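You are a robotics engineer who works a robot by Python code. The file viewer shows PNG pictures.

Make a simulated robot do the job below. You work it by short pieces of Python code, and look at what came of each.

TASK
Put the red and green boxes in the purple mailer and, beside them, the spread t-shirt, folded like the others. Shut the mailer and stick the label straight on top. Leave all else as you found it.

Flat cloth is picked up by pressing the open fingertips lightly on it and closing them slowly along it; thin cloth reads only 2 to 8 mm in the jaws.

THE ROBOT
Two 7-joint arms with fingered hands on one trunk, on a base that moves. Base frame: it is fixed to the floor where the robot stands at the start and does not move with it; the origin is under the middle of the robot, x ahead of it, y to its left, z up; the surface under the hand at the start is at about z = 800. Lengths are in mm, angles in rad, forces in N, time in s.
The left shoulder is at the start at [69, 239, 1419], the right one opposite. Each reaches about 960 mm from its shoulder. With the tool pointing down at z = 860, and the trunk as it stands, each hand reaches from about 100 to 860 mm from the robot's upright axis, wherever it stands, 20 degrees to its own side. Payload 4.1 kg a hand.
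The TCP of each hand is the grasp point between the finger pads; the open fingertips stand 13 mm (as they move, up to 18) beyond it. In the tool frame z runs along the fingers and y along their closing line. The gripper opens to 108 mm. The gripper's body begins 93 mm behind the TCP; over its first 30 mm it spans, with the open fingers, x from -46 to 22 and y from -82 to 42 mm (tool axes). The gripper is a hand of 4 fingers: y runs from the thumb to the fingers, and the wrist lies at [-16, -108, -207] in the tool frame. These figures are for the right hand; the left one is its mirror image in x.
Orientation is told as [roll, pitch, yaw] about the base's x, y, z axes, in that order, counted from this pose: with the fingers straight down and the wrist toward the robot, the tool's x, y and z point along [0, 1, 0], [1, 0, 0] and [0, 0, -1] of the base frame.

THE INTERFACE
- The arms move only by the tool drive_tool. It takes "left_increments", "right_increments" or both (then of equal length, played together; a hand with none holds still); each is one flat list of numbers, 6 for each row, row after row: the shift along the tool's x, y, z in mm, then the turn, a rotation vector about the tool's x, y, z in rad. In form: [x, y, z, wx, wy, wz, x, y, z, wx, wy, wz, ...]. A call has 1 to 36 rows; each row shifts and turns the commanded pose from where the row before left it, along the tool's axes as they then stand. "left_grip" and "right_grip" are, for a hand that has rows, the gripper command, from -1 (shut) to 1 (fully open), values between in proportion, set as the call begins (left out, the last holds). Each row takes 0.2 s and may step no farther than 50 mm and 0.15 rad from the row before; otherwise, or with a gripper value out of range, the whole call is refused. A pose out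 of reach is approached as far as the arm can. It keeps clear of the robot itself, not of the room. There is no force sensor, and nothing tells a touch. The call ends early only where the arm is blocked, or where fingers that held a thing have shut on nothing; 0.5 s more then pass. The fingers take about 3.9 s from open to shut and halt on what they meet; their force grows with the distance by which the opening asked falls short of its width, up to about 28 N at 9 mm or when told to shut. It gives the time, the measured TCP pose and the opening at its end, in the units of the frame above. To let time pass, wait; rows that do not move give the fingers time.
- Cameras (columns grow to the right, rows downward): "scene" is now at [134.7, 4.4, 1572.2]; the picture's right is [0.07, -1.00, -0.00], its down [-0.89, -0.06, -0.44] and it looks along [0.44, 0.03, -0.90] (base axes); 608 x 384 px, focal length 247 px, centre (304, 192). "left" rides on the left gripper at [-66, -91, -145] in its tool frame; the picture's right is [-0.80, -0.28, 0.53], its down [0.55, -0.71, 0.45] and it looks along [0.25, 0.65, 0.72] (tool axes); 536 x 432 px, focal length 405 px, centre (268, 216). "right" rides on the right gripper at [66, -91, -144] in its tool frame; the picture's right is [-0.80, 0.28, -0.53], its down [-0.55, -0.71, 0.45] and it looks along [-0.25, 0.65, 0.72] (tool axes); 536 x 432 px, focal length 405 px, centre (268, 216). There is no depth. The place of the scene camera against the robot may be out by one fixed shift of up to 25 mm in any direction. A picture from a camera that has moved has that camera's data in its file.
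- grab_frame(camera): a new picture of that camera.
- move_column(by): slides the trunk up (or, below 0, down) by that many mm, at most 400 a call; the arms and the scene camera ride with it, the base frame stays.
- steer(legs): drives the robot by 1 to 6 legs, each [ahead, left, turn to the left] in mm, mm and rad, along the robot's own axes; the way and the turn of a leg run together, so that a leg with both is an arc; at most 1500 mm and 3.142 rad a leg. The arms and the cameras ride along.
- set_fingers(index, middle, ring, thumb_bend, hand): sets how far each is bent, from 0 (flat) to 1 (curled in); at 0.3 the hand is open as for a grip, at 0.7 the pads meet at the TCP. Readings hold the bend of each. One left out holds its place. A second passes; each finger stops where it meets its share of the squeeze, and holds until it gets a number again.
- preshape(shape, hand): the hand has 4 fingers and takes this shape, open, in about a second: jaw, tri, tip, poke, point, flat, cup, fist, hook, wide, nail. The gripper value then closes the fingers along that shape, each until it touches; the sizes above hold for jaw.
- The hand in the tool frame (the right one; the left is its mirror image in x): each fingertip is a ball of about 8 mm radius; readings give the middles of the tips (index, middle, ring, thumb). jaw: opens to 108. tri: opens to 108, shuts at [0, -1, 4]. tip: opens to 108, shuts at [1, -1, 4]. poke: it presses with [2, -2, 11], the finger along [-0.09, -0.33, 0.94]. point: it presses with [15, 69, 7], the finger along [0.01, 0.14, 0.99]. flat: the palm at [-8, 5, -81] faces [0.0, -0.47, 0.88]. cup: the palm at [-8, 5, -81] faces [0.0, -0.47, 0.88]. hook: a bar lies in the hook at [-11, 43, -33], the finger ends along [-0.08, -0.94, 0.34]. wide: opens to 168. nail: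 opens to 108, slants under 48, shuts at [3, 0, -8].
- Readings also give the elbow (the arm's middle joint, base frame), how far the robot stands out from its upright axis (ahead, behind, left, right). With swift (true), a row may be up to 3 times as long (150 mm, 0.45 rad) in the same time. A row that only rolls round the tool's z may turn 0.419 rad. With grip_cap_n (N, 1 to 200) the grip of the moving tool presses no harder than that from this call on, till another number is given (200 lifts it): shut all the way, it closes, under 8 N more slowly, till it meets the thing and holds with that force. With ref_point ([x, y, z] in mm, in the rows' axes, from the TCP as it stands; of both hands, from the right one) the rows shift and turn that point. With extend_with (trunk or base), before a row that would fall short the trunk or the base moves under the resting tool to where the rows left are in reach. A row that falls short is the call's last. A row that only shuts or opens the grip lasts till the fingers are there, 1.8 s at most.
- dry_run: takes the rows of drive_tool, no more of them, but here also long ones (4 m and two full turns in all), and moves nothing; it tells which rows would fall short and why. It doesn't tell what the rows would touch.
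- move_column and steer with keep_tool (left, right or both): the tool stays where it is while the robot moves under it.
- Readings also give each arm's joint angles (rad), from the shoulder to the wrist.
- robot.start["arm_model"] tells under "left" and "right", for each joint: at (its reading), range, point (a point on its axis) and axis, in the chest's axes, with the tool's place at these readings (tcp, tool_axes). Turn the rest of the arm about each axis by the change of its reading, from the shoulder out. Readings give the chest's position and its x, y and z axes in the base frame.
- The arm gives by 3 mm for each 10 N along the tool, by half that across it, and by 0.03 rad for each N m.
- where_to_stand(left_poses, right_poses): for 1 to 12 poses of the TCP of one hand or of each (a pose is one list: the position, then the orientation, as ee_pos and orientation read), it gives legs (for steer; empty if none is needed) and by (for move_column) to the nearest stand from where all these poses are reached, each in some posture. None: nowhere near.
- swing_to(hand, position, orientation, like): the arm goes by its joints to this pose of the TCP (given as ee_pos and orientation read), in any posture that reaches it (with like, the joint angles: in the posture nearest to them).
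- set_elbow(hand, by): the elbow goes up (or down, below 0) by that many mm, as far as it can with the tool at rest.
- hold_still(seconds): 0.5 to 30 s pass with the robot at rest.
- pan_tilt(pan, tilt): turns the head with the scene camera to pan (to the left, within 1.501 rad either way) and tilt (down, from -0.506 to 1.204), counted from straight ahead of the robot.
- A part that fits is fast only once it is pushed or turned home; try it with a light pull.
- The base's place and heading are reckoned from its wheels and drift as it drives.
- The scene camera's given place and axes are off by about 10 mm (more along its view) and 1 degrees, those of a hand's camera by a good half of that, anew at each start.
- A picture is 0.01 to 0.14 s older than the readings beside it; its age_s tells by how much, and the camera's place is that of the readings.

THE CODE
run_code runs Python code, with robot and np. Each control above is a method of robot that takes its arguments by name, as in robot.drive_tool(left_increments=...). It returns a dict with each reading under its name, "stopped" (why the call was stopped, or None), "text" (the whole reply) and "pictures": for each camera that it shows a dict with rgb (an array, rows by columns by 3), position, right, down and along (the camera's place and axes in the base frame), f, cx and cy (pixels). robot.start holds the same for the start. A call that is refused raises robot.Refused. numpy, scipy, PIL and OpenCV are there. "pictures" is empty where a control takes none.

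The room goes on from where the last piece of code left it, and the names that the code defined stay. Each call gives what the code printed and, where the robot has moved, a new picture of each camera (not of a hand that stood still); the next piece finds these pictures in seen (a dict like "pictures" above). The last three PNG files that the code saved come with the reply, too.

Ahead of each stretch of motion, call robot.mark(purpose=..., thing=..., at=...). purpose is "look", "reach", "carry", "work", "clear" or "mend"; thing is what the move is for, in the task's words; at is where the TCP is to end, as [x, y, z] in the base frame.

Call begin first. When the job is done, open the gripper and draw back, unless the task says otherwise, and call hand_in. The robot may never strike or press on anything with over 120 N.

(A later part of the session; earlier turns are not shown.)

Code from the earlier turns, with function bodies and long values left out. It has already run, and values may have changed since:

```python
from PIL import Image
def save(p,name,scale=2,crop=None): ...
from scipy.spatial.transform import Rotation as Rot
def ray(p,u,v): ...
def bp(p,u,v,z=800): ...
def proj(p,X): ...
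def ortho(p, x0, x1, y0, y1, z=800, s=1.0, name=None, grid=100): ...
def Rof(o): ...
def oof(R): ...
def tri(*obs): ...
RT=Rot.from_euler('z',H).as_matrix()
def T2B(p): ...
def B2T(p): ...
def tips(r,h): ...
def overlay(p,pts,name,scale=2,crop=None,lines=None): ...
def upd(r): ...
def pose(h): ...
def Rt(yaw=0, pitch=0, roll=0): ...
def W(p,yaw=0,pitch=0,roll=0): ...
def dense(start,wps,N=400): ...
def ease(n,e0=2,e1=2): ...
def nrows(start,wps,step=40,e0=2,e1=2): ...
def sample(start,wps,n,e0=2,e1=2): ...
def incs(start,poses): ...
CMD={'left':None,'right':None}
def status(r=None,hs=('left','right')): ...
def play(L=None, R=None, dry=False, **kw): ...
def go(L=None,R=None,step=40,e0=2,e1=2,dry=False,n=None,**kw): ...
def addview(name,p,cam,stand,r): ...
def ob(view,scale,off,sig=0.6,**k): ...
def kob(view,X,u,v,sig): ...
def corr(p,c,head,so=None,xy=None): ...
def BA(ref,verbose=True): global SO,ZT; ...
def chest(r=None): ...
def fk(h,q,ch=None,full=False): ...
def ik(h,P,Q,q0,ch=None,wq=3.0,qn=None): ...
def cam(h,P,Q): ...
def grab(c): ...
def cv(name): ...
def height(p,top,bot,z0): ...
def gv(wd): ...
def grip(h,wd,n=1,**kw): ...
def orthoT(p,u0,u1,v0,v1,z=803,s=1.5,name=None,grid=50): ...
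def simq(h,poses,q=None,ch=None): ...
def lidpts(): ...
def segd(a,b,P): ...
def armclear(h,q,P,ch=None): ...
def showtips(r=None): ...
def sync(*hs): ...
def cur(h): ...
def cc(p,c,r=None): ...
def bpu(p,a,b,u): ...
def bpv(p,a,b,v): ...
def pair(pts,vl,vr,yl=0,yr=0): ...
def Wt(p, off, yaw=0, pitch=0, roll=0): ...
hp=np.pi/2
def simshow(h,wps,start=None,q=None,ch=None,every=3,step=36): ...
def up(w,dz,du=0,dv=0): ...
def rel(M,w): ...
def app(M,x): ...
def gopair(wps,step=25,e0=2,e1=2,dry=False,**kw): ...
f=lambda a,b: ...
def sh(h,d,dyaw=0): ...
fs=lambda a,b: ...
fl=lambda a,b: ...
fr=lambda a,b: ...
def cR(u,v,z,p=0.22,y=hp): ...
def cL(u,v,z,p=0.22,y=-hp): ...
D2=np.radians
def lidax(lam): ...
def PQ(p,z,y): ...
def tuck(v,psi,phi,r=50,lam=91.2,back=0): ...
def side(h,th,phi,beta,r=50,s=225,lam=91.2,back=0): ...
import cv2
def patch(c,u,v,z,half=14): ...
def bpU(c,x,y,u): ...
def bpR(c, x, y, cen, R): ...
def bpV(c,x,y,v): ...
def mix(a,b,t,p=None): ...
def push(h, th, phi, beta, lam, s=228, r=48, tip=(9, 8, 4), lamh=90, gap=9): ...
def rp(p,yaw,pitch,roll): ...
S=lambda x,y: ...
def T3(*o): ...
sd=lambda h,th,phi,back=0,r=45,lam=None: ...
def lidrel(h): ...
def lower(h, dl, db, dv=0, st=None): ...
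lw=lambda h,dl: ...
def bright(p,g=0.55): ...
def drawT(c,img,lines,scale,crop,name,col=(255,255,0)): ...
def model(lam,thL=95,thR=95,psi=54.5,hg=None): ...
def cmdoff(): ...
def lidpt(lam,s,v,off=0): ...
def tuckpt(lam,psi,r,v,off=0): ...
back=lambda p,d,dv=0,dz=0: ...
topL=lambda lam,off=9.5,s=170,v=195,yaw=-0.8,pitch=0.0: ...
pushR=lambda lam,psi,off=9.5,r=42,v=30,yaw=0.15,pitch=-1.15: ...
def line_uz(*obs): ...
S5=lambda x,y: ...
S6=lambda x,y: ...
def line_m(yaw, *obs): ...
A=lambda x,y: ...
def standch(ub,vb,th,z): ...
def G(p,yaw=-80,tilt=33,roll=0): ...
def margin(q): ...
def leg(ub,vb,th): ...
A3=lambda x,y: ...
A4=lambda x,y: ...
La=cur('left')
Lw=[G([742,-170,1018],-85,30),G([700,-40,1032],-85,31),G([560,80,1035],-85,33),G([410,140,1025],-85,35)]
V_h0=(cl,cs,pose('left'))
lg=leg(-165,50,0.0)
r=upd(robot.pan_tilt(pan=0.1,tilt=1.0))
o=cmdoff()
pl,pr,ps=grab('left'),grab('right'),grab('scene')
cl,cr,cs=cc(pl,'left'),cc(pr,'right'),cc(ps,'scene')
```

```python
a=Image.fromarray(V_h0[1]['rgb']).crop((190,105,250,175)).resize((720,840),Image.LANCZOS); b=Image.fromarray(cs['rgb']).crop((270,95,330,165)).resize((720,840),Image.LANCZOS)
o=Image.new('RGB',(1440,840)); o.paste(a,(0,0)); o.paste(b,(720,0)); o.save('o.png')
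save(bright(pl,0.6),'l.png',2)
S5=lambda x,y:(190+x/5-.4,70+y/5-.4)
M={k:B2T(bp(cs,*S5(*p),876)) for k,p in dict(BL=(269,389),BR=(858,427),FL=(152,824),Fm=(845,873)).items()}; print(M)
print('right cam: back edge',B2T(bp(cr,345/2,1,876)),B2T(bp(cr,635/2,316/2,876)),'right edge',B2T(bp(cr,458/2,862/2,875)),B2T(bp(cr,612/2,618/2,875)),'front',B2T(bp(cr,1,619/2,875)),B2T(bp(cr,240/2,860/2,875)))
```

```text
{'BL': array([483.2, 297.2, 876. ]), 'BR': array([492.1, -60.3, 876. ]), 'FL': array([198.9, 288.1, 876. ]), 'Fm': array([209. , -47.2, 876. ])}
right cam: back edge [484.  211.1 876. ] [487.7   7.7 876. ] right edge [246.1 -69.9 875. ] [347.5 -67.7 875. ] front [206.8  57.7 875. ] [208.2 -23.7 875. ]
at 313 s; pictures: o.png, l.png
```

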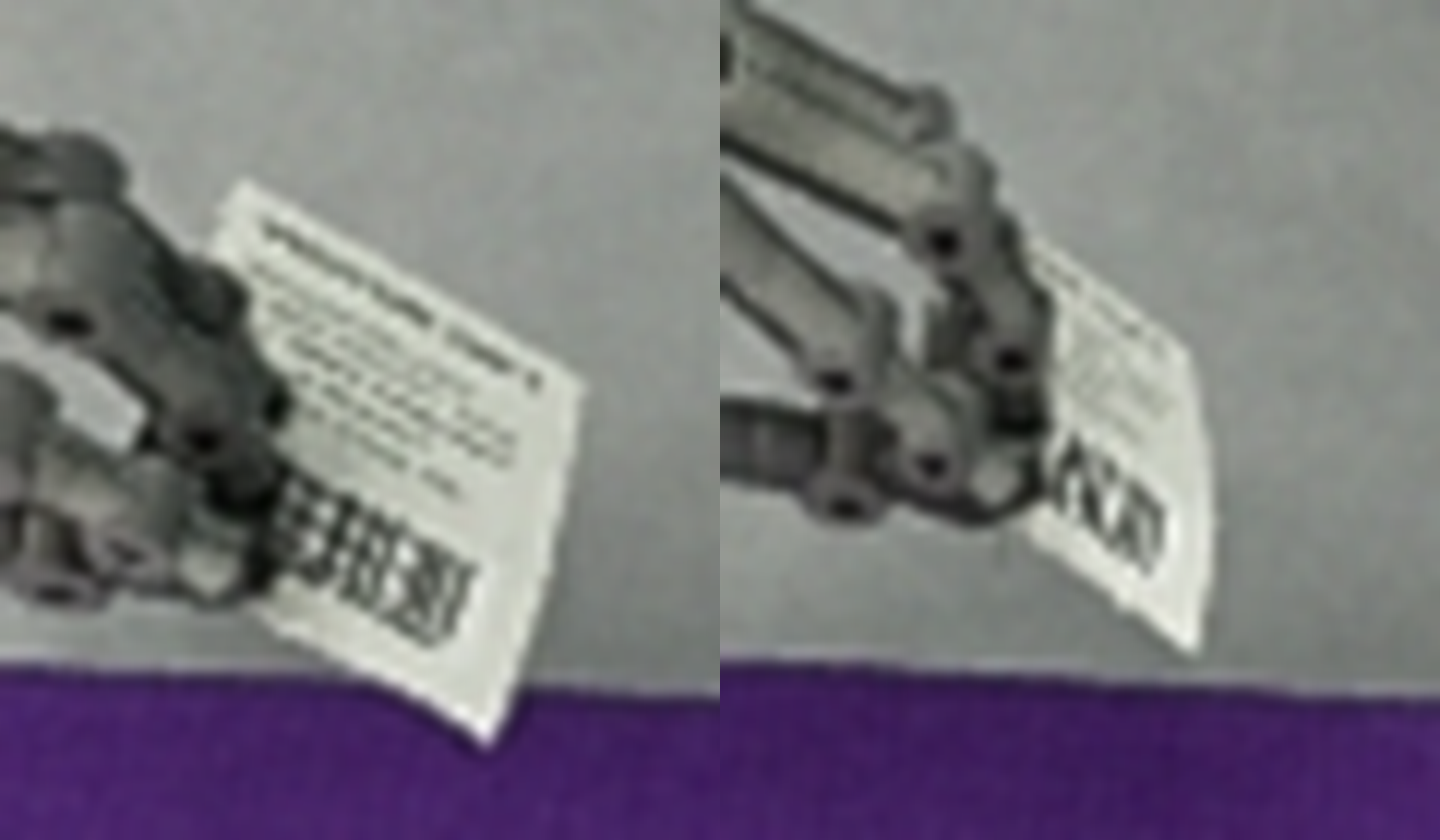

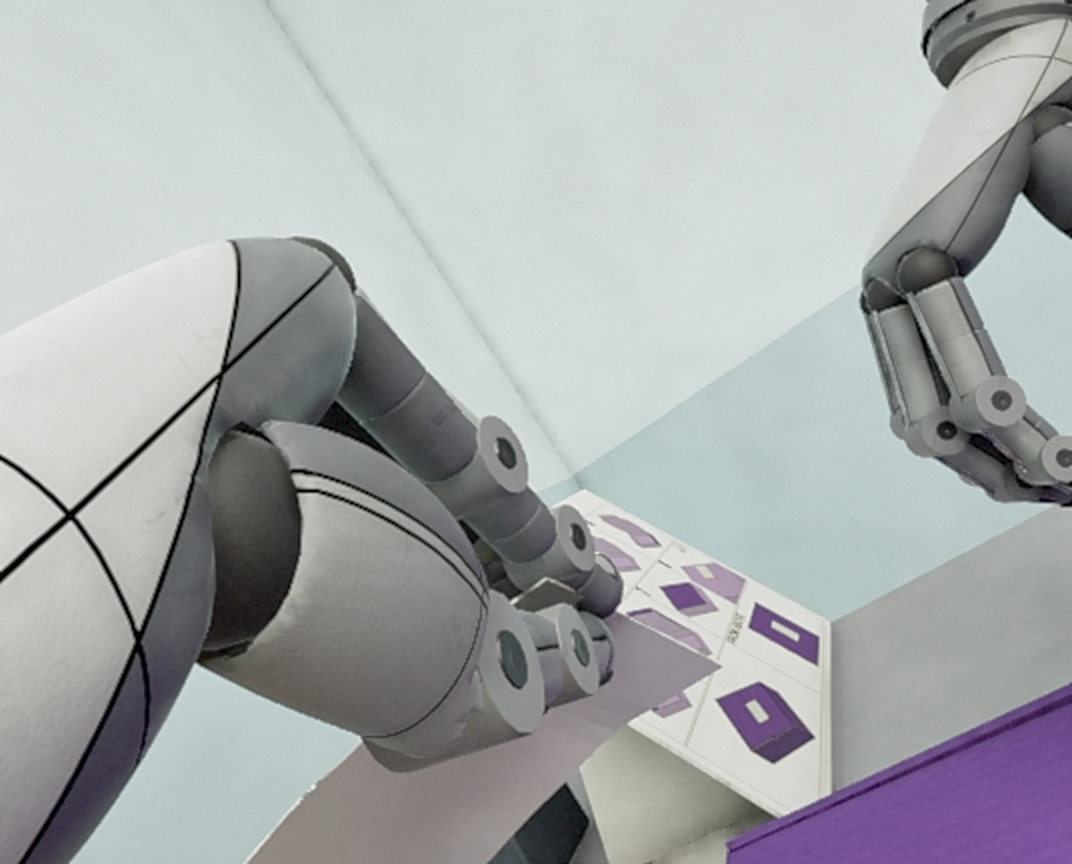

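```python
c0s=dict(V_h0[1]); c0s['position']=c0s['position']+(pose('left')[0]-V_h0[2][0])
Aa=lambda x,y:(190+x/12-.46,105+y/12-.46); Ab=lambda x,y:(270+(x-720)/12-.46,95+y/12-.46)
P,Q=pose('left')
def show(k,*o):
    X,e=tri(*o); print(k,B2T(X),e,'tool',np.round(Q.T@(X-P),1)); return X
FR=show('FR',(cs,*Ab(1198,660)),(cl,721/2-.25,667/2-.25),(cr,557/2-.25,33/2-.25))
show('FR2',(c0s,*Aa(488,752)),(cs,*Ab(1198,660)),(cl,721/2-.25,667/2-.25))
BR=show('BR',(cs,*Ab(1188,345)),(cr,638/2-.25,18/2-.25)); show('BR2',(c0s,*Aa(587,384)),(cs,*Ab(1188,345)),(cr,638/2-.25,18/2-.25))
o_,d_=ray(c0s,*Aa(243,178))
for t in np.arange(560,700,10):
    X=o_+d_*t; print(B2T(X),'to BR',np.linalg.norm(X-BR).round(1),'to pinch',np.linalg.norm(X-P).round(1),'left px',(proj(cl,X)[0]*2).round())
print(np.linalg.norm(FR-BR))
```

```text
FR [399.1  90.8 984.1] [0.3, 0.4, 0.9] tool [-16.2  -7.7  58.8]
FR2 [397.6  94.  985.5] [1.4, 1.3, 1.5] tool [-17.4  -8.5  55.2]
BR [516.9 103.2 960.7] [0.0, 0.0] tool [102.2 -28.5  70.6]
BR2 [507.2 103.2 966. ] [1.4, 1.0, 3.8] tool [ 92.4 -24.6  66.9]
[ 455.7  132.1 1068. ] to BR 126.9 to pinch 62.4 left px [332. 541.]
[ 462.2  136.  1061.4] to BR 119.3 to pinch 63.0 left px [319. 578.]
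[ 468.7  139.9 1054.9] to BR 112.0 to pinch 65.1 left px [305. 617.]
[ 475.1  143.8 1048.3] to BR 105.2 to pinch 68.6 left px [292. 656.]
[ 481.6  147.7 1041.8] to BR 99.0 to pinch 73.4 left px [278. 696.]
[ 488.1  151.5 1035.2] to BR 93.4 to pinch 79.1 left px [264. 737.]
[ 494.6  155.4 1028.7] to BR 88.6 to pinch 85.6 left px [249. 779.]
[ 501.   159.3 1022.1] to BR 84.7 to pinch 92.7 left px [234. 822.]
[ 507.5  163.2 1015.6] to BR 81.9 to pinch 100.3 left px [219. 866.]
[ 514.   167.1 1009. ] to BR 80.2 to pinch 108.4 left px [203. 910.]
[ 520.5  171.  1002.5] to BR 79.8 to pinch 116.7 left px [188. 956.]
[526.9 174.9 995.9] to BR 80.5 to pinch 125.2 left px [ 171. 1004.]
[533.4 178.8 989.4] to BR 82.5 to pinch 134.0 left px [ 154. 1052.]
[539.9 182.7 982.8] to BR 85.7 to pinch 142.9 left px [ 137. 1101.]
120.77055078725644
at 313 s; pictures: none, as the robot has not moved
```

```python
YM=D2(1.35)
tFR,tBR,tBL=np.array([-16.5,-8,57.5]),np.array([96,-26,68.]),np.array([100,-18,-10.])
def labpose(tilt,mid,tFR,tBR,yaw=YM,slope=0):
    e=(tBR-tFR)/np.linalg.norm(tBR-tFR); E=np.array([np.cos(yaw)*np.cos(slope),np.sin(yaw)*np.cos(slope),np.sin(slope)])
    Qs=RT.T@G([0,0,0],-90,tilt)[1]; R1=Rot.align_vectors([E],[Qs@e])[0].as_matrix(); Qs=R1@Qs
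    from scipy.optimize import brentq
    f=lambda a:-(Rot.from_rotvec(E*a).as_matrix()@Qs)[2,2]-np.sin(D2(tilt)); a=brentq(f,-0.5,0.5); Qs=Rot.from_rotvec(E*a).as_matrix()@Qs
    return (T2B(np.array(mid,float)-Qs@(tFR+tBR)/2),RT@Qs)
MID=np.array([347,63.5,876.])
hov=labpose(38,MID+[0,0,26],tFR,tBR); print(B2T(hov[0]),np.round(oof(RT.T@hov[1]),3),'cam',B2T(hov[0]+hov[1]@[-66,-91,-144]),'wrist',B2T(hov[0]+hov[1]@[16,-108,-207]))
simshow('left',[hov,up(hov,-40,0,10)],every=3)
LABp=np.array([hov[0]+hov[1]@t for t in (tFR,tBR,tBL,[-10,0,-16])])
ims=[]
def camat(c,h,w):
    P,Q=w; D=Q@pose(h)[1].T; c=dict(c); c.update(position=P+D@(c['position']-pose(h)[0]),right=D@c['right'],down=D@c['down'],along=D@c['along']); return c
cands=(W([375,-10,925],hp,0),W([385,-15,915],hp,-0.2),W([395,0,925],1.3,-0.1),W([400,-10,915],hp+0.1,-0.35))
for w in cands:
    c=camat(cr,'right',w); im=pr['rgb'].copy(); cv2.polylines(im,[proj(c,LABp).astype(np.int32)],True,(255,255,0),2); ims.append(im)
Image.fromarray(np.vstack([np.hstack(ims[:2]),np.hstack(ims[2:])])).save('o.png')
simshow('right',[cands[0]],every=3)
```

```text
[298.6 102.  946.5] [ 0.3 -0.9 -1.8] cam [230.8 271.5 953.5] wrist [306.9 331.  994. ]
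l [ 396.9  131.6 1021.9] e 0.0 q [0.84, 1.02, -1.43, 1.68, 0.3, 0.77, 0.69] elb [ 157.   566.  1188.1] wr [ 394.1  363.6 1053.1]
l [314.3 106.4 981.8] e 0.0 q [0.7, 1.02, -1.42, 1.86, 0.21, 0.64, 0.52] elb [ 123.   577.7 1159.3] wr [ 318.9  336.9 1022.8]
l [297.9 108.5 917.3] e 0.0 q [0.64, 0.96, -1.47, 1.73, 0.15, 0.7, 0.41] elb [ 116.3  564.5 1129.5] wr [306.5 337.7 964.6]
l [298.6 112.  906.5] e 0.0 q [0.63, 0.94, -1.47, 1.7, 0.15, 0.73, 0.4] elb [ 115.6  562.  1125. ] wr [307.2 341.1 953.8]
r [268.2 -25.  958.6] e 0.0 q [0.25, 0.41, -0.88, 2.45, 0.04, -1.73, 0.72] elb [  25.5 -313.1  966.3] wr [ 168.6  -78.6 1163.7]
r [294.9 -21.2 950.2] e 0.0 q [0.32, 0.51, -0.8, 2.39, 0.33, -1.53, 0.51] elb [  51.1 -348.9  991.5] wr [ 216.5 -101.4 1155.8]
r [324.9 -17.  940.8] e 0.0 q [0.43, 0.6, -0.76, 2.26, 0.68, -1.35, 0.19] elb [  88.3 -374.5 1025.3] wr [ 278.5 -117.9 1147. ]
r [355.  -12.8 931.3] e 0.0 q [0.56, 0.64, -0.76, 2.09, 1.03, -1.26, -0.2] elb [ 131.3 -378.3 1058.5] wr [ 345.7 -122.4 1138.1]
r [375. -10. 925.] e 0.0 q [0.65, 0.63, -0.77, 1.95, 1.24, -1.27, -0.49] elb [ 160.7 -367.3 1077.3] wr [ 391.2 -118.2 1132. ]
at 313 s; pictures: o.png
```

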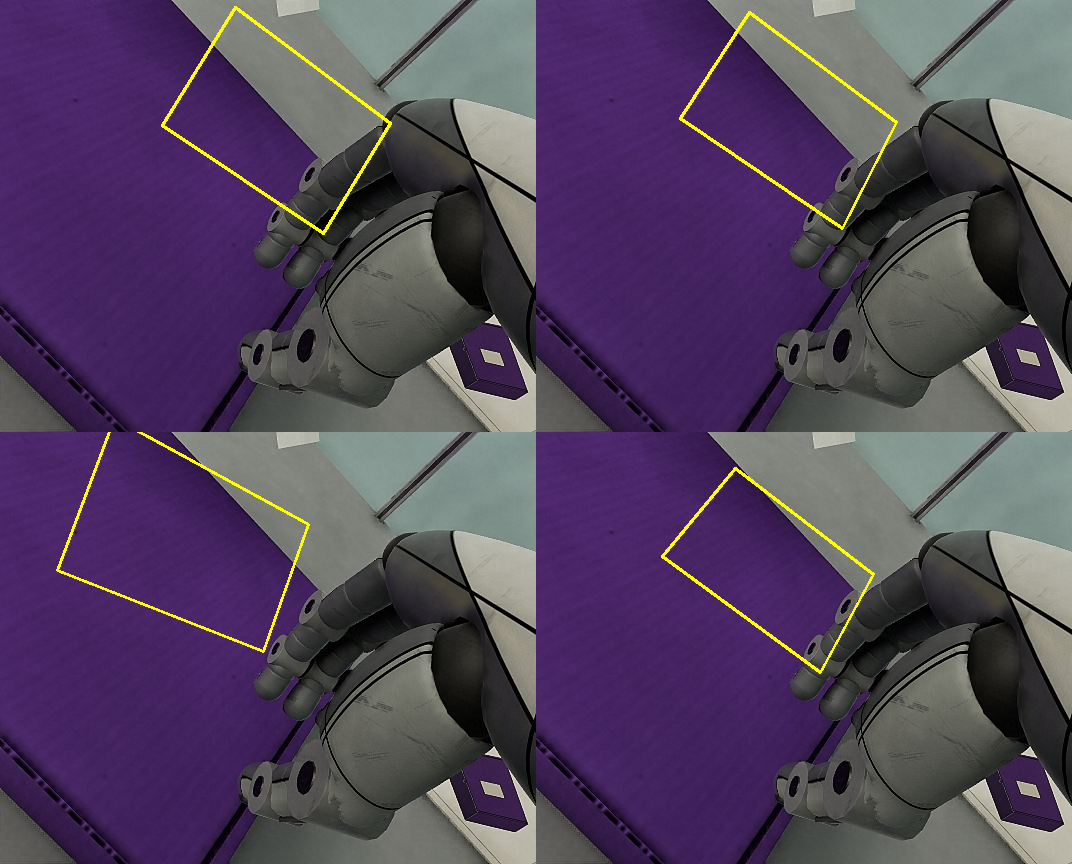

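```python
Lw=[hov]; Rw=[W([398,-8,920],1.38,-0.12)]
r=go(Lw,Rw,step=34,dry=True)
if 'every row is in reach' in r['text']:
    r=go(Lw,Rw,step=34,e0=2,e1=3); status(); showtips()
pl,pr,ps=grab('left'),grab('right'),grab('scene'); cl,cr,cs=cc(pl,'left'),cc(pr,'right'),cc(ps,'scene'); V_h2=(cl,cr,cs)
save(bright(pr,0.8),'r.png',2); save(bright(pl,0.7),'l.png',2); save(bright(ps,0.8),'s.png',8,(240,140,380,260))
```

```text
every row is in reach
left fingertips at the last pose, as now bent (base frame): [[305.0, 17.0, 944.0], [323.0, 11.0, 950.0], [340.0, 8.0, 954.0], [317.0, 22.0, 937.0]]
right fingertips at the last pose, as now bent (base frame): [[384.0, -89.0, 918.0], [401.0, -97.0, 919.0], [416.0, -105.0, 923.0], [372.0, -135.0, 914.0]]
t 315.9 stopped None base [-147.9, 91.1, -0.273] chest z 1309.4
left T [298.8 100.7 946.4] rpy [0.283, -0.876, -1.79] w 0.0 elb [ 115.   570.3 1141. ] q [0.649, 0.99, -1.433, 1.826, 0.14, 0.639, 0.445]
right T [398.6  -7.  919.5] rpy [0.002, -0.122, 1.382] w 30.2 elb [ 146.9 -384.7 1076. ] q [0.62, 0.67, -0.792, 1.943, 1.19, -1.061, -0.365]
left tips [[289.8, 95.7, 943.4], [308.5, 95.5, 951.4], [325.5, 97.2, 953.6], [299.3, 104.7, 936.4]] tool [[-9.3, 2.1, 4.8], [10.5, 5.8, 2.1], [27.6, 4.0, 1.3], [-1.2, -10.2, 3.1]]
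right tips [[393.7, 17.9, 918.3], [412.8, 14.4, 918.4], [429.8, 9.9, 922.8], [394.9, -29.7, 912.6]] tool [[9.5, 23.2, 4.1], [-9.9, 23.4, 4.0], [-27.5, 22.7, -0.6], [-0.6, -23.6, 4.1]]
at 316 s; pictures: scene, right, left, r.png, l.png, s.png
```

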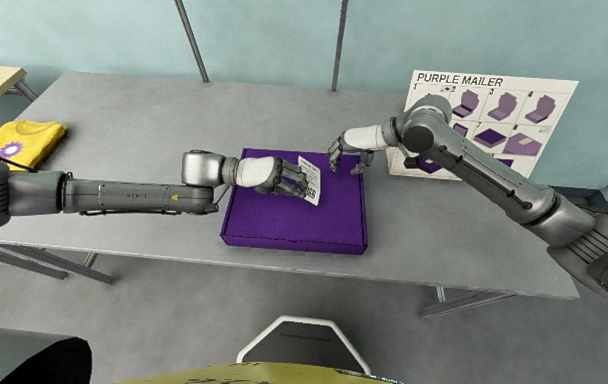

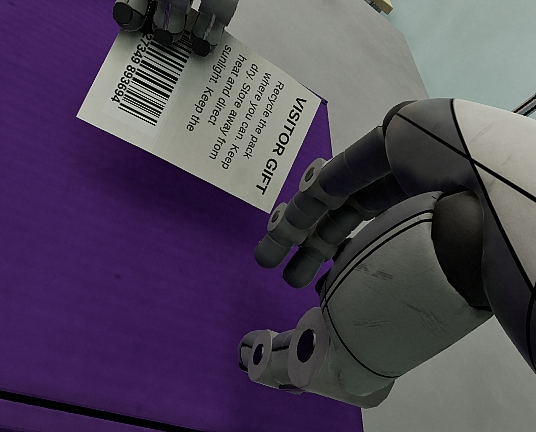

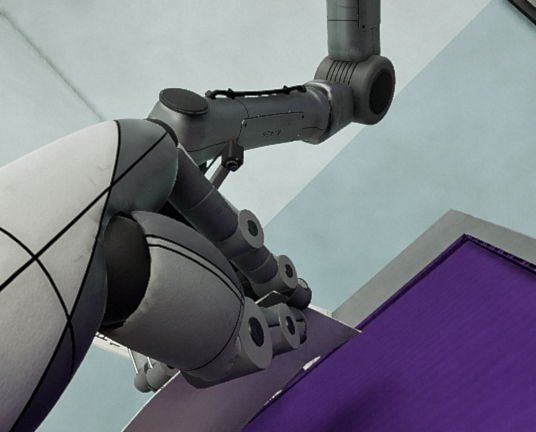

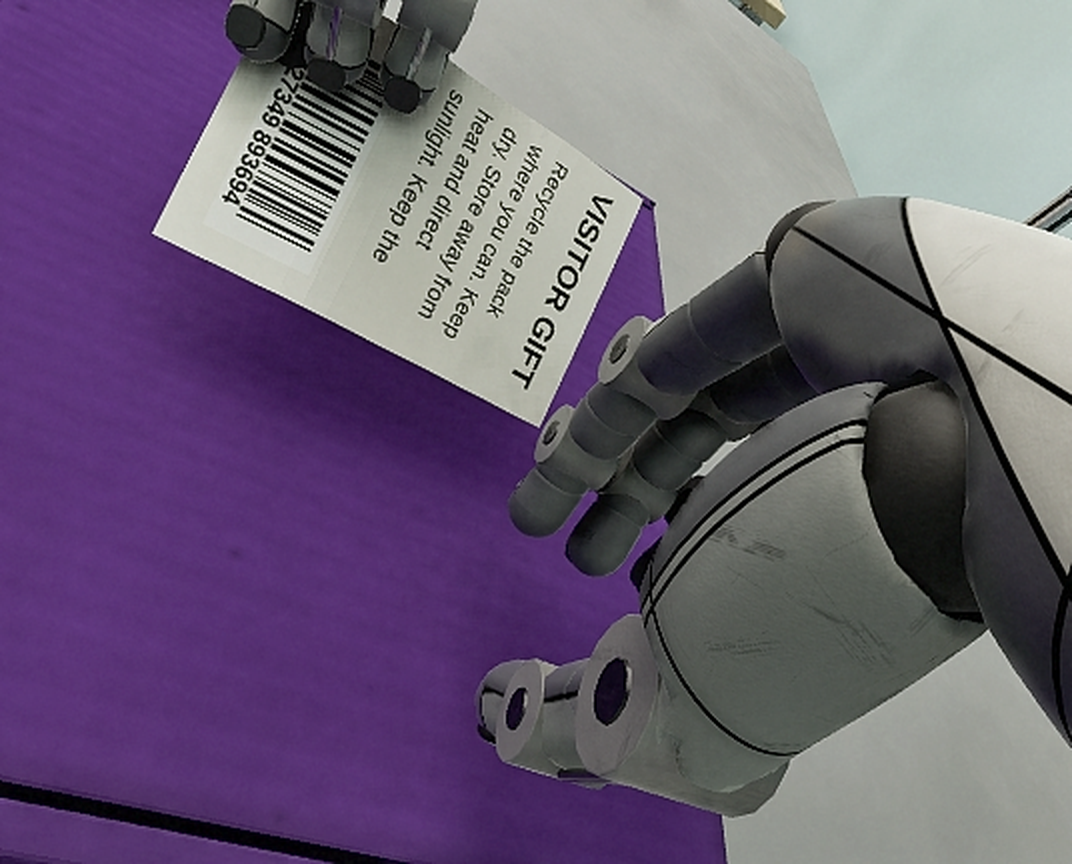

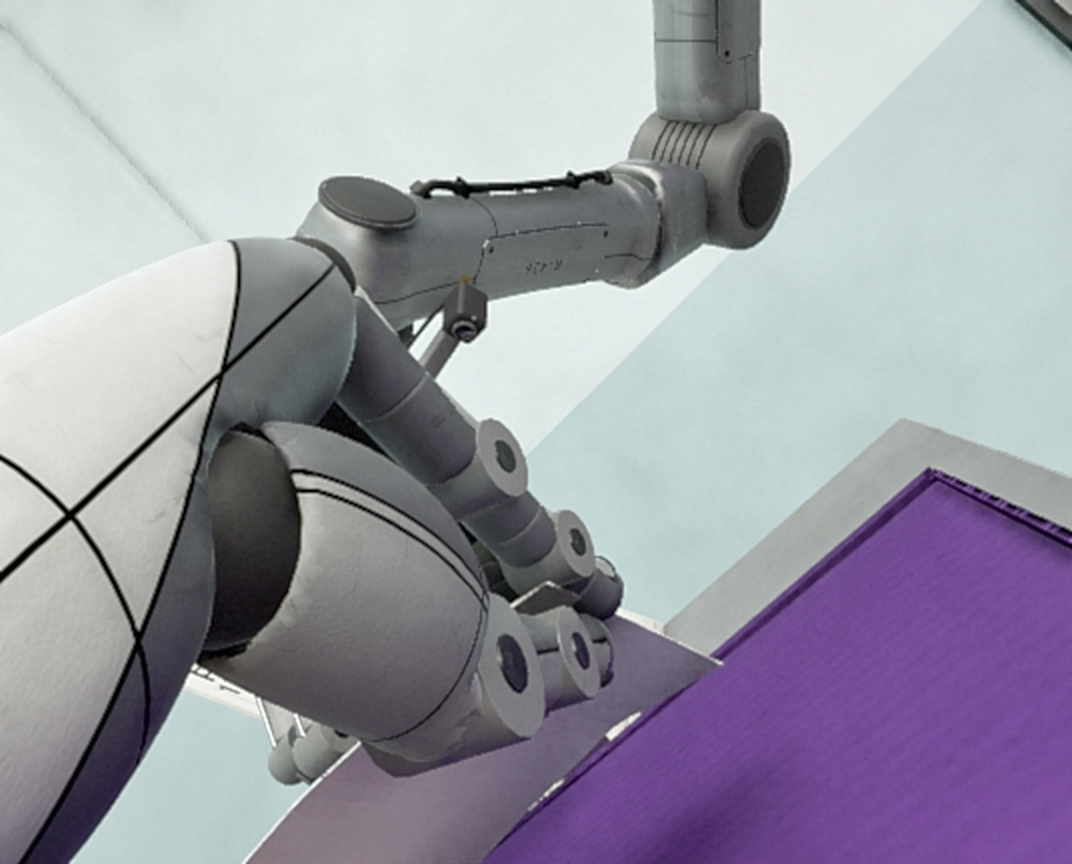

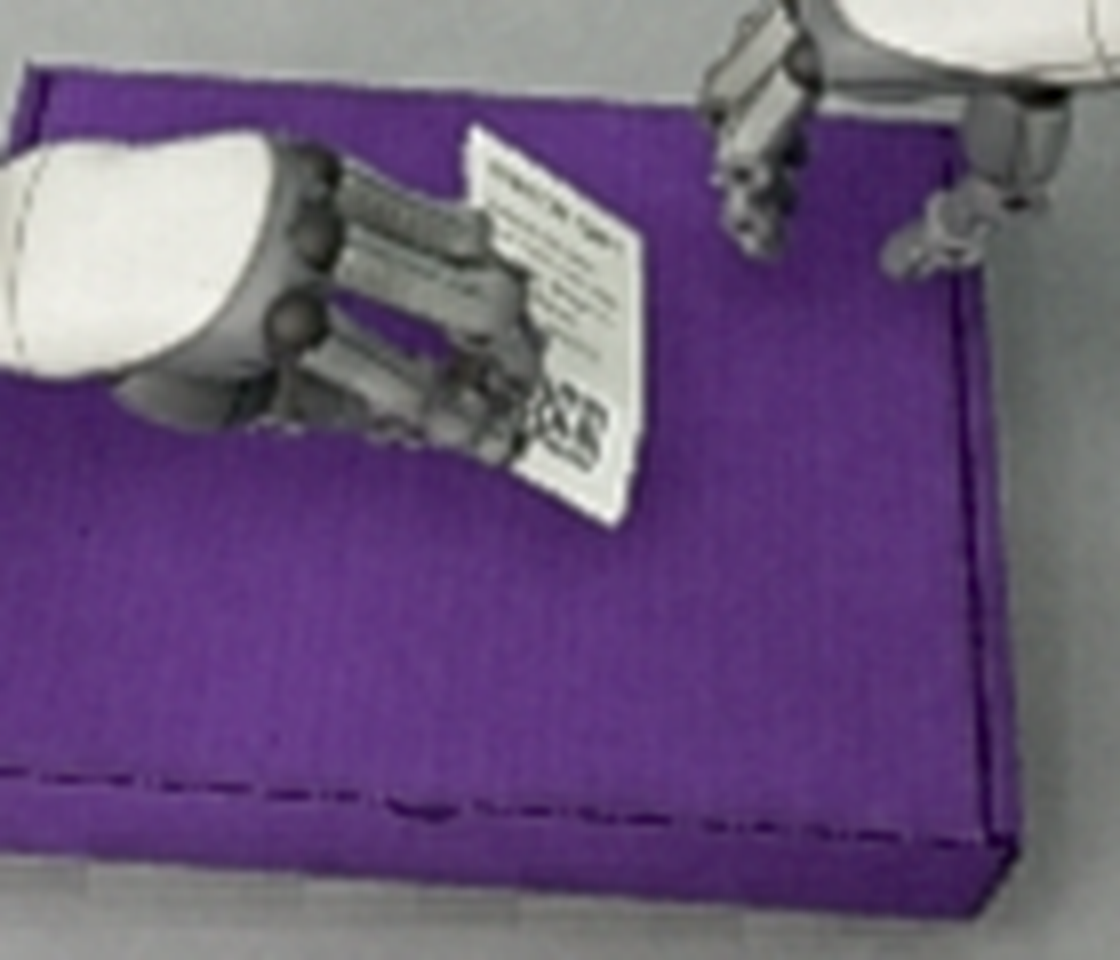

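```python
S8=lambda x,y:(240+x/8-.44,140+y/8-.44); H=lambda x,y:(x/2-.25,y/2-.25)
P,Q=pose('left')
FR=show('FR',(cs,*S8(617,533)),(cl,*H(723,664)),(cr,*H(152,234)))
FRb=show('FR s+r',(cs,*S8(617,533)),(cr,*H(152,234)))
BR=show('BR',(cs,*S8(642,240)),(cr,*H(539,427)))
BL=show('BL',(cs,*S8(473,122)),(cr,*H(643,200)))
e=RT.T@(BR-FRb); print('len',np.linalg.norm(e),'yaw',np.degrees(np.arctan2(e[1],e[0])),'slope',np.degrees(np.arcsin(e[2]/np.linalg.norm(e))),'width',np.linalg.norm(BR-BL),'angle',np.degrees(np.arccos((BL-BR)@(FRb-BR)/np.linalg.norm(BR-BL)/np.linalg.norm(e))))
a,b=B2T(bp(cr,*H(658,260),876)),B2T(bp(cr,*H(724,850),876)); print('back edge',a,b,np.degrees(np.arctan2(b[0]-a[0],a[1]-b[1])))
a,b=B2T(bp(cr,*H(1,789),875)),B2T(bp(cr,*H(360,860),875)); print('right gap',a,b,np.degrees(np.arctan2(b[1]-a[1],b[0]-a[0])))
a,b=B2T(bp(cs,*S8(1018,848),875)),B2T(bp(cs,*S8(987,275),875)); print('scene right',a,b,np.degrees(np.arctan2(b[1]-a[1],b[0]-a[0])))
print('corner BL',B2T(bp(cr,*H(654,201),876)),'corner FR',B2T(bp(cl,*H(929,466),875)))
```

```text
FR [289.4  60.2 901.4] [0.5, 1.1, 2.4] tool [-17.2  -7.9  58.3]
FR s+r [289.6  60.6 900.4] [0.4, 2.2] tool [-17.3  -9.   58.6]
BR [402.4  59.9 903.1] [0.0, 0.2] tool [ 94.2 -22.2  70.2]
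BL [404.  118.  952.8] [0.5, 2.2] tool [104.7 -20.5  -5.6]
len 112.84283373548973 yaw -0.3619096508769033 slope 1.3517114805813206 width 76.53609256410151 angle 91.82048370756196
back edge [480.6 238.8 876. ] [489.2 -31.1 876. ] 1.8337737193959107
right gap [315.  -56.4 875. ] [383.7 -54.3 875. ] 1.7879880082328887
scene right [208.2 -67.2 875. ] [422.1 -64.  875. ] 0.8451595400394231
corner BL [480.8 293.3 876. ] corner FR [208.7 -74.1 875. ]
at 316 s; pictures: none, as the robot has not moved
```

```python
tFR,tBR=Q.T@(FRb-P),Q.T@(BR-P)
Pc,Qc=cur('left'); dP=P-Pc; dQ=Q@Qc.T     # measured vs commanded
def cmd(w): return (w[0]-dP,dQ.T@w[1])
lp=lambda dz,dv=0:cmd(labpose(38,np.array([346,63.5+dv,876+dz]),tFR,tBR,yaw=D2(1.55)))
robot.mark(purpose='carry',thing='label',at=lp(-14,9)[0].tolist())
r=go([lp(12),lp(2),lp(-2,1.5)],None,n=6,e0=1,e1=2); status(); showtips()
pl,pr,ps=grab('left'),grab('right'),grab('scene'); cl,cr,cs=cc(pl,'left'),cc(pr,'right'),cc(ps,'scene')
save(bright(pr,0.8),'r.png',2); save(bright(pl,0.7),'l.png',2); save(bright(ps,0.8),'s.png',8,(240,140,380,260))
```

```text
t 317.6 stopped None base [-147.9, 91.1, -0.273] chest z 1309.4
left T [298.7 104.6 919.8] rpy [0.255, -0.881, -1.742] w 0.0 elb [ 107.2  565.1 1125. ] q [0.607, 0.96, -1.429, 1.77, 0.15, 0.658, 0.417]
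right T [398.5  -6.9 919.5] rpy [0.002, -0.122, 1.382] w 30.2 elb [ 146.9 -384.7 1076. ] q [0.618, 0.67, -0.792, 1.943, 1.19, -1.063, -0.363]
left tips [[289.9, 99.3, 917.0], [308.7, 99.6, 924.7], [325.7, 101.8, 926.5], [299.0, 108.5, 909.8]] tool [[-9.3, 2.1, 4.8], [10.5, 5.8, 2.1], [27.6, 4.0, 1.3], [-1.2, -10.2, 3.1]]
right tips [[393.5, 18.0, 918.3], [412.6, 14.6, 918.4], [429.7, 10.0, 922.8], [394.7, -29.5, 912.6]] tool [[9.5, 23.2, 4.1], [-9.9, 23.4, 4.0], [-27.5, 22.7, -0.6], [-0.6, -23.6, 4.1]]
at 318 s; pictures: scene, left, r.png, l.png, s.png
```

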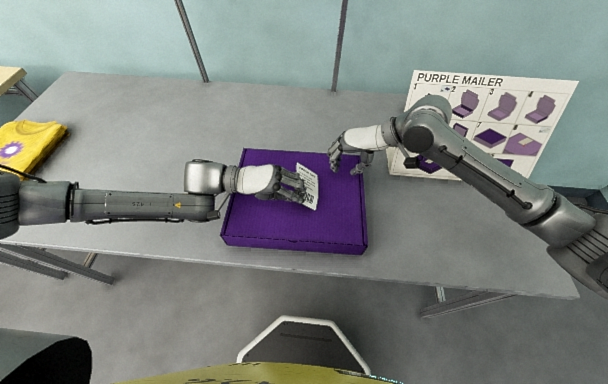

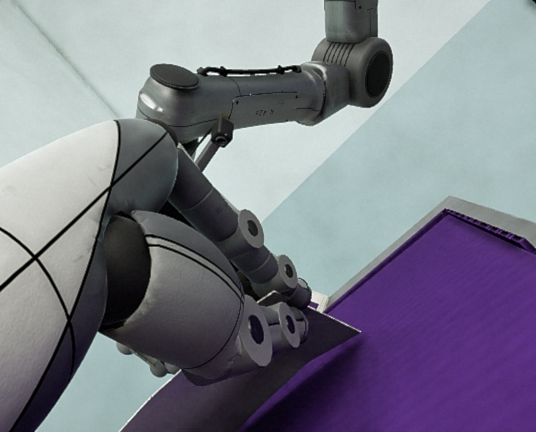

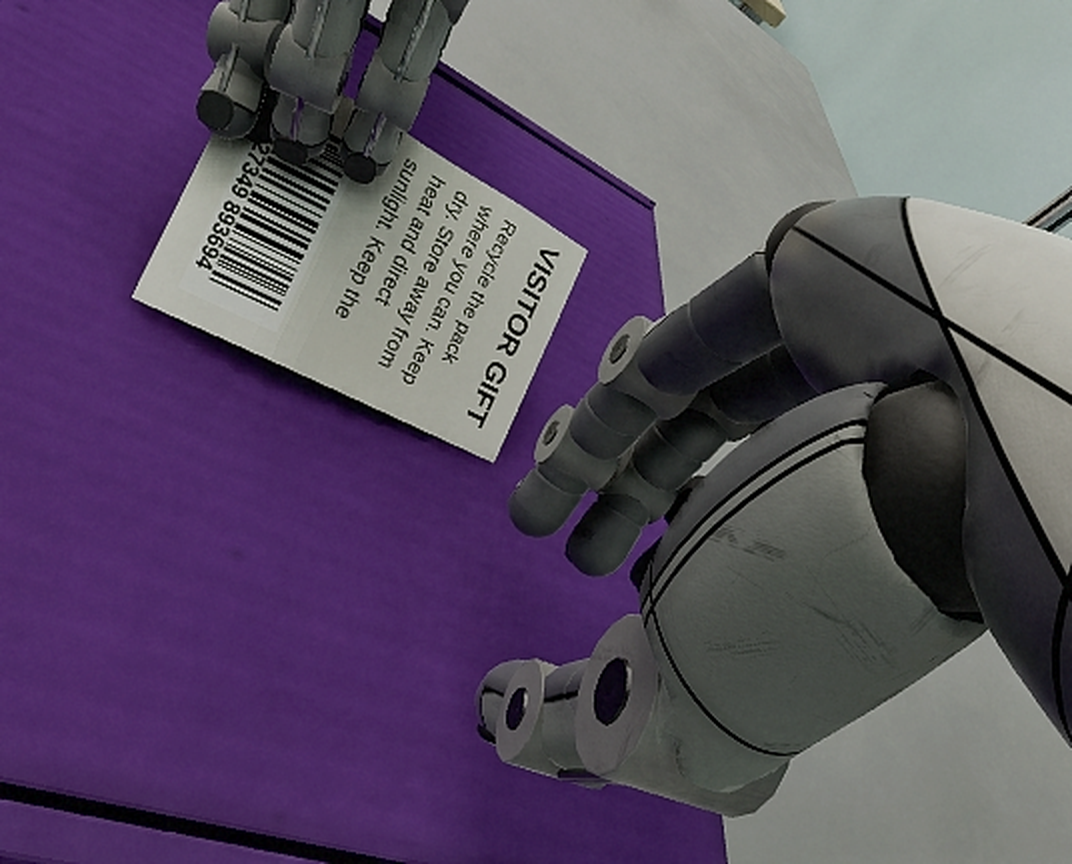

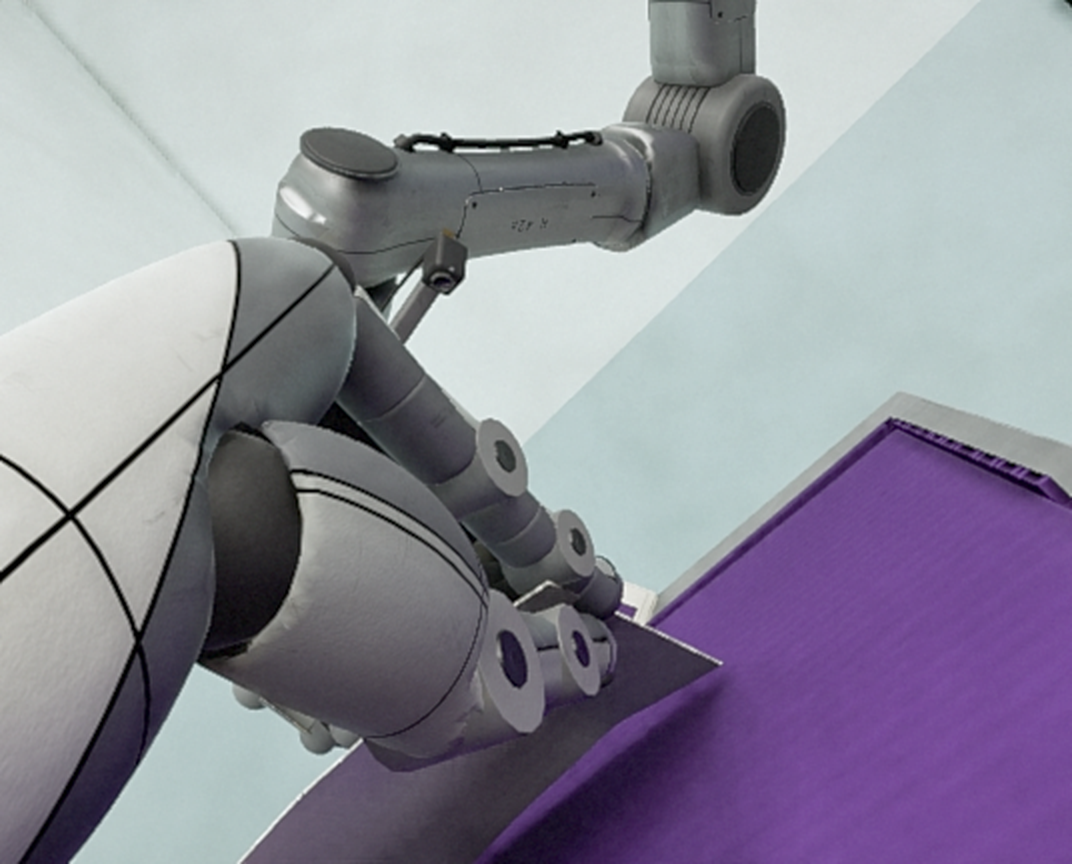

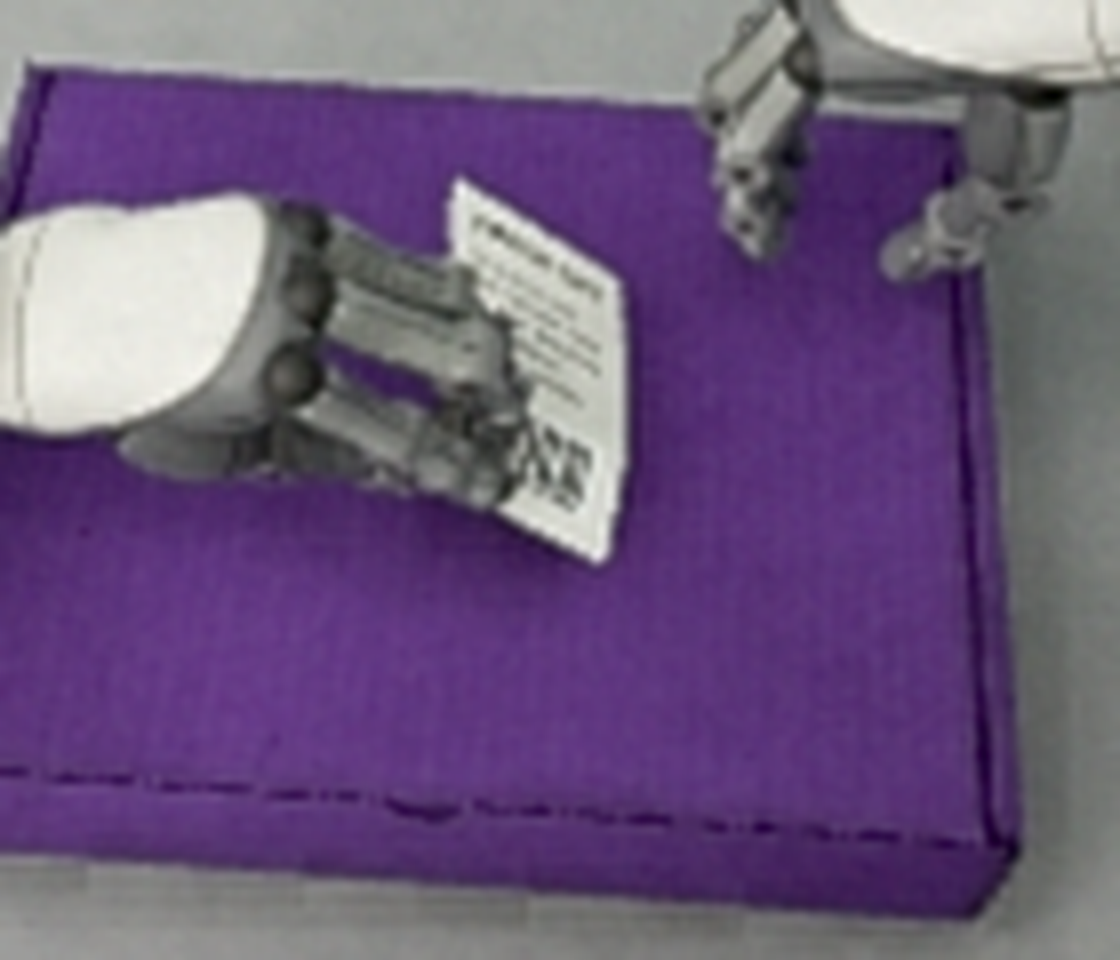

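```python
def edge(c,p,q,z=875):
    a,b=B2T(bp(c,*H(*p),z)),B2T(bp(c,*H(*q),z)); y=np.degrees(np.arctan2(b[1]-a[1],b[0]-a[0])); print(a,b,'len',np.linalg.norm(a-b).round(1),'yaw',y.round(2)); return y
y=edge(cr,(132,297),(494,463)); edge(cr,(440,70),(652,204),875)
P,Q=pose('left'); show('FR',(cs,*S8(602,570)),(cl,*H(723,663)),(cr,*H(132,297))); show('BR',(cs,*S8(620,282)),(cr,*H(494,463)))
if abs(y-1.7)<1.0:
    r=go([lp(-8,5.5),lp(-15,9.5)],None,n=4,e0=1,e1=1); status(); showtips()
    pl,pr,ps=grab('left'),grab('right'),grab('scene'); cl,cr,cs=cc(pl,'left'),cc(pr,'right'),cc(ps,'scene')
    save(bright(pr,0.8),'r.png',2); save(bright(pl,0.7),'l.png',2); save(bright(ps,0.8),'s.png',8,(240,140,380,260))
```

```text
[290.8  63.8 875. ] [403.5  65.7 875. ] len 112.8 yaw 0.96
[349.5 281.9 875. ] [480.1 290.9 875. ] len 130.9 yaw 3.94
FR [289.7  63.5 875.3] [0.4, 1.2, 2.4] tool [-17.2  -7.6  58.3]
BR [404.1  66.  875.1] [0.2, 0.8] tool [ 95.7 -21.7  70.4]
t 318.9 stopped None base [-147.9, 91.1, -0.273] chest z 1309.4
left T [298.2 112.2 906.5] rpy [0.255, -0.883, -1.742] w 0.0 elb [ 104.3  564.3 1121. ] q [0.595, 0.953, -1.438, 1.73, 0.147, 0.695, 0.405]
right T [398.6  -6.9 919.5] rpy [0.002, -0.122, 1.382] w 30.2 elb [ 146.9 -384.7 1076. ] q [0.618, 0.67, -0.792, 1.943, 1.19, -1.063, -0.363]
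left tips [[289.4, 106.9, 903.7], [308.2, 107.2, 911.4], [325.1, 109.4, 913.2], [298.5, 116.1, 896.5]] tool [[-9.3, 2.1, 4.8], [10.5, 5.8, 2.1], [27.6, 4.0, 1.3], [-1.2, -10.2, 3.1]]
right tips [[393.7, 18.0, 918.3], [412.8, 14.5, 918.4], [429.8, 10.0, 922.8], [394.9, -29.6, 912.6]] tool [[9.5, 23.2, 4.1], [-9.9, 23.4, 4.0], [-27.5, 22.7, -0.6], [-0.6, -23.6, 4.1]]
at 319 s; pictures: scene, left, r.png, l.png, s.png
```

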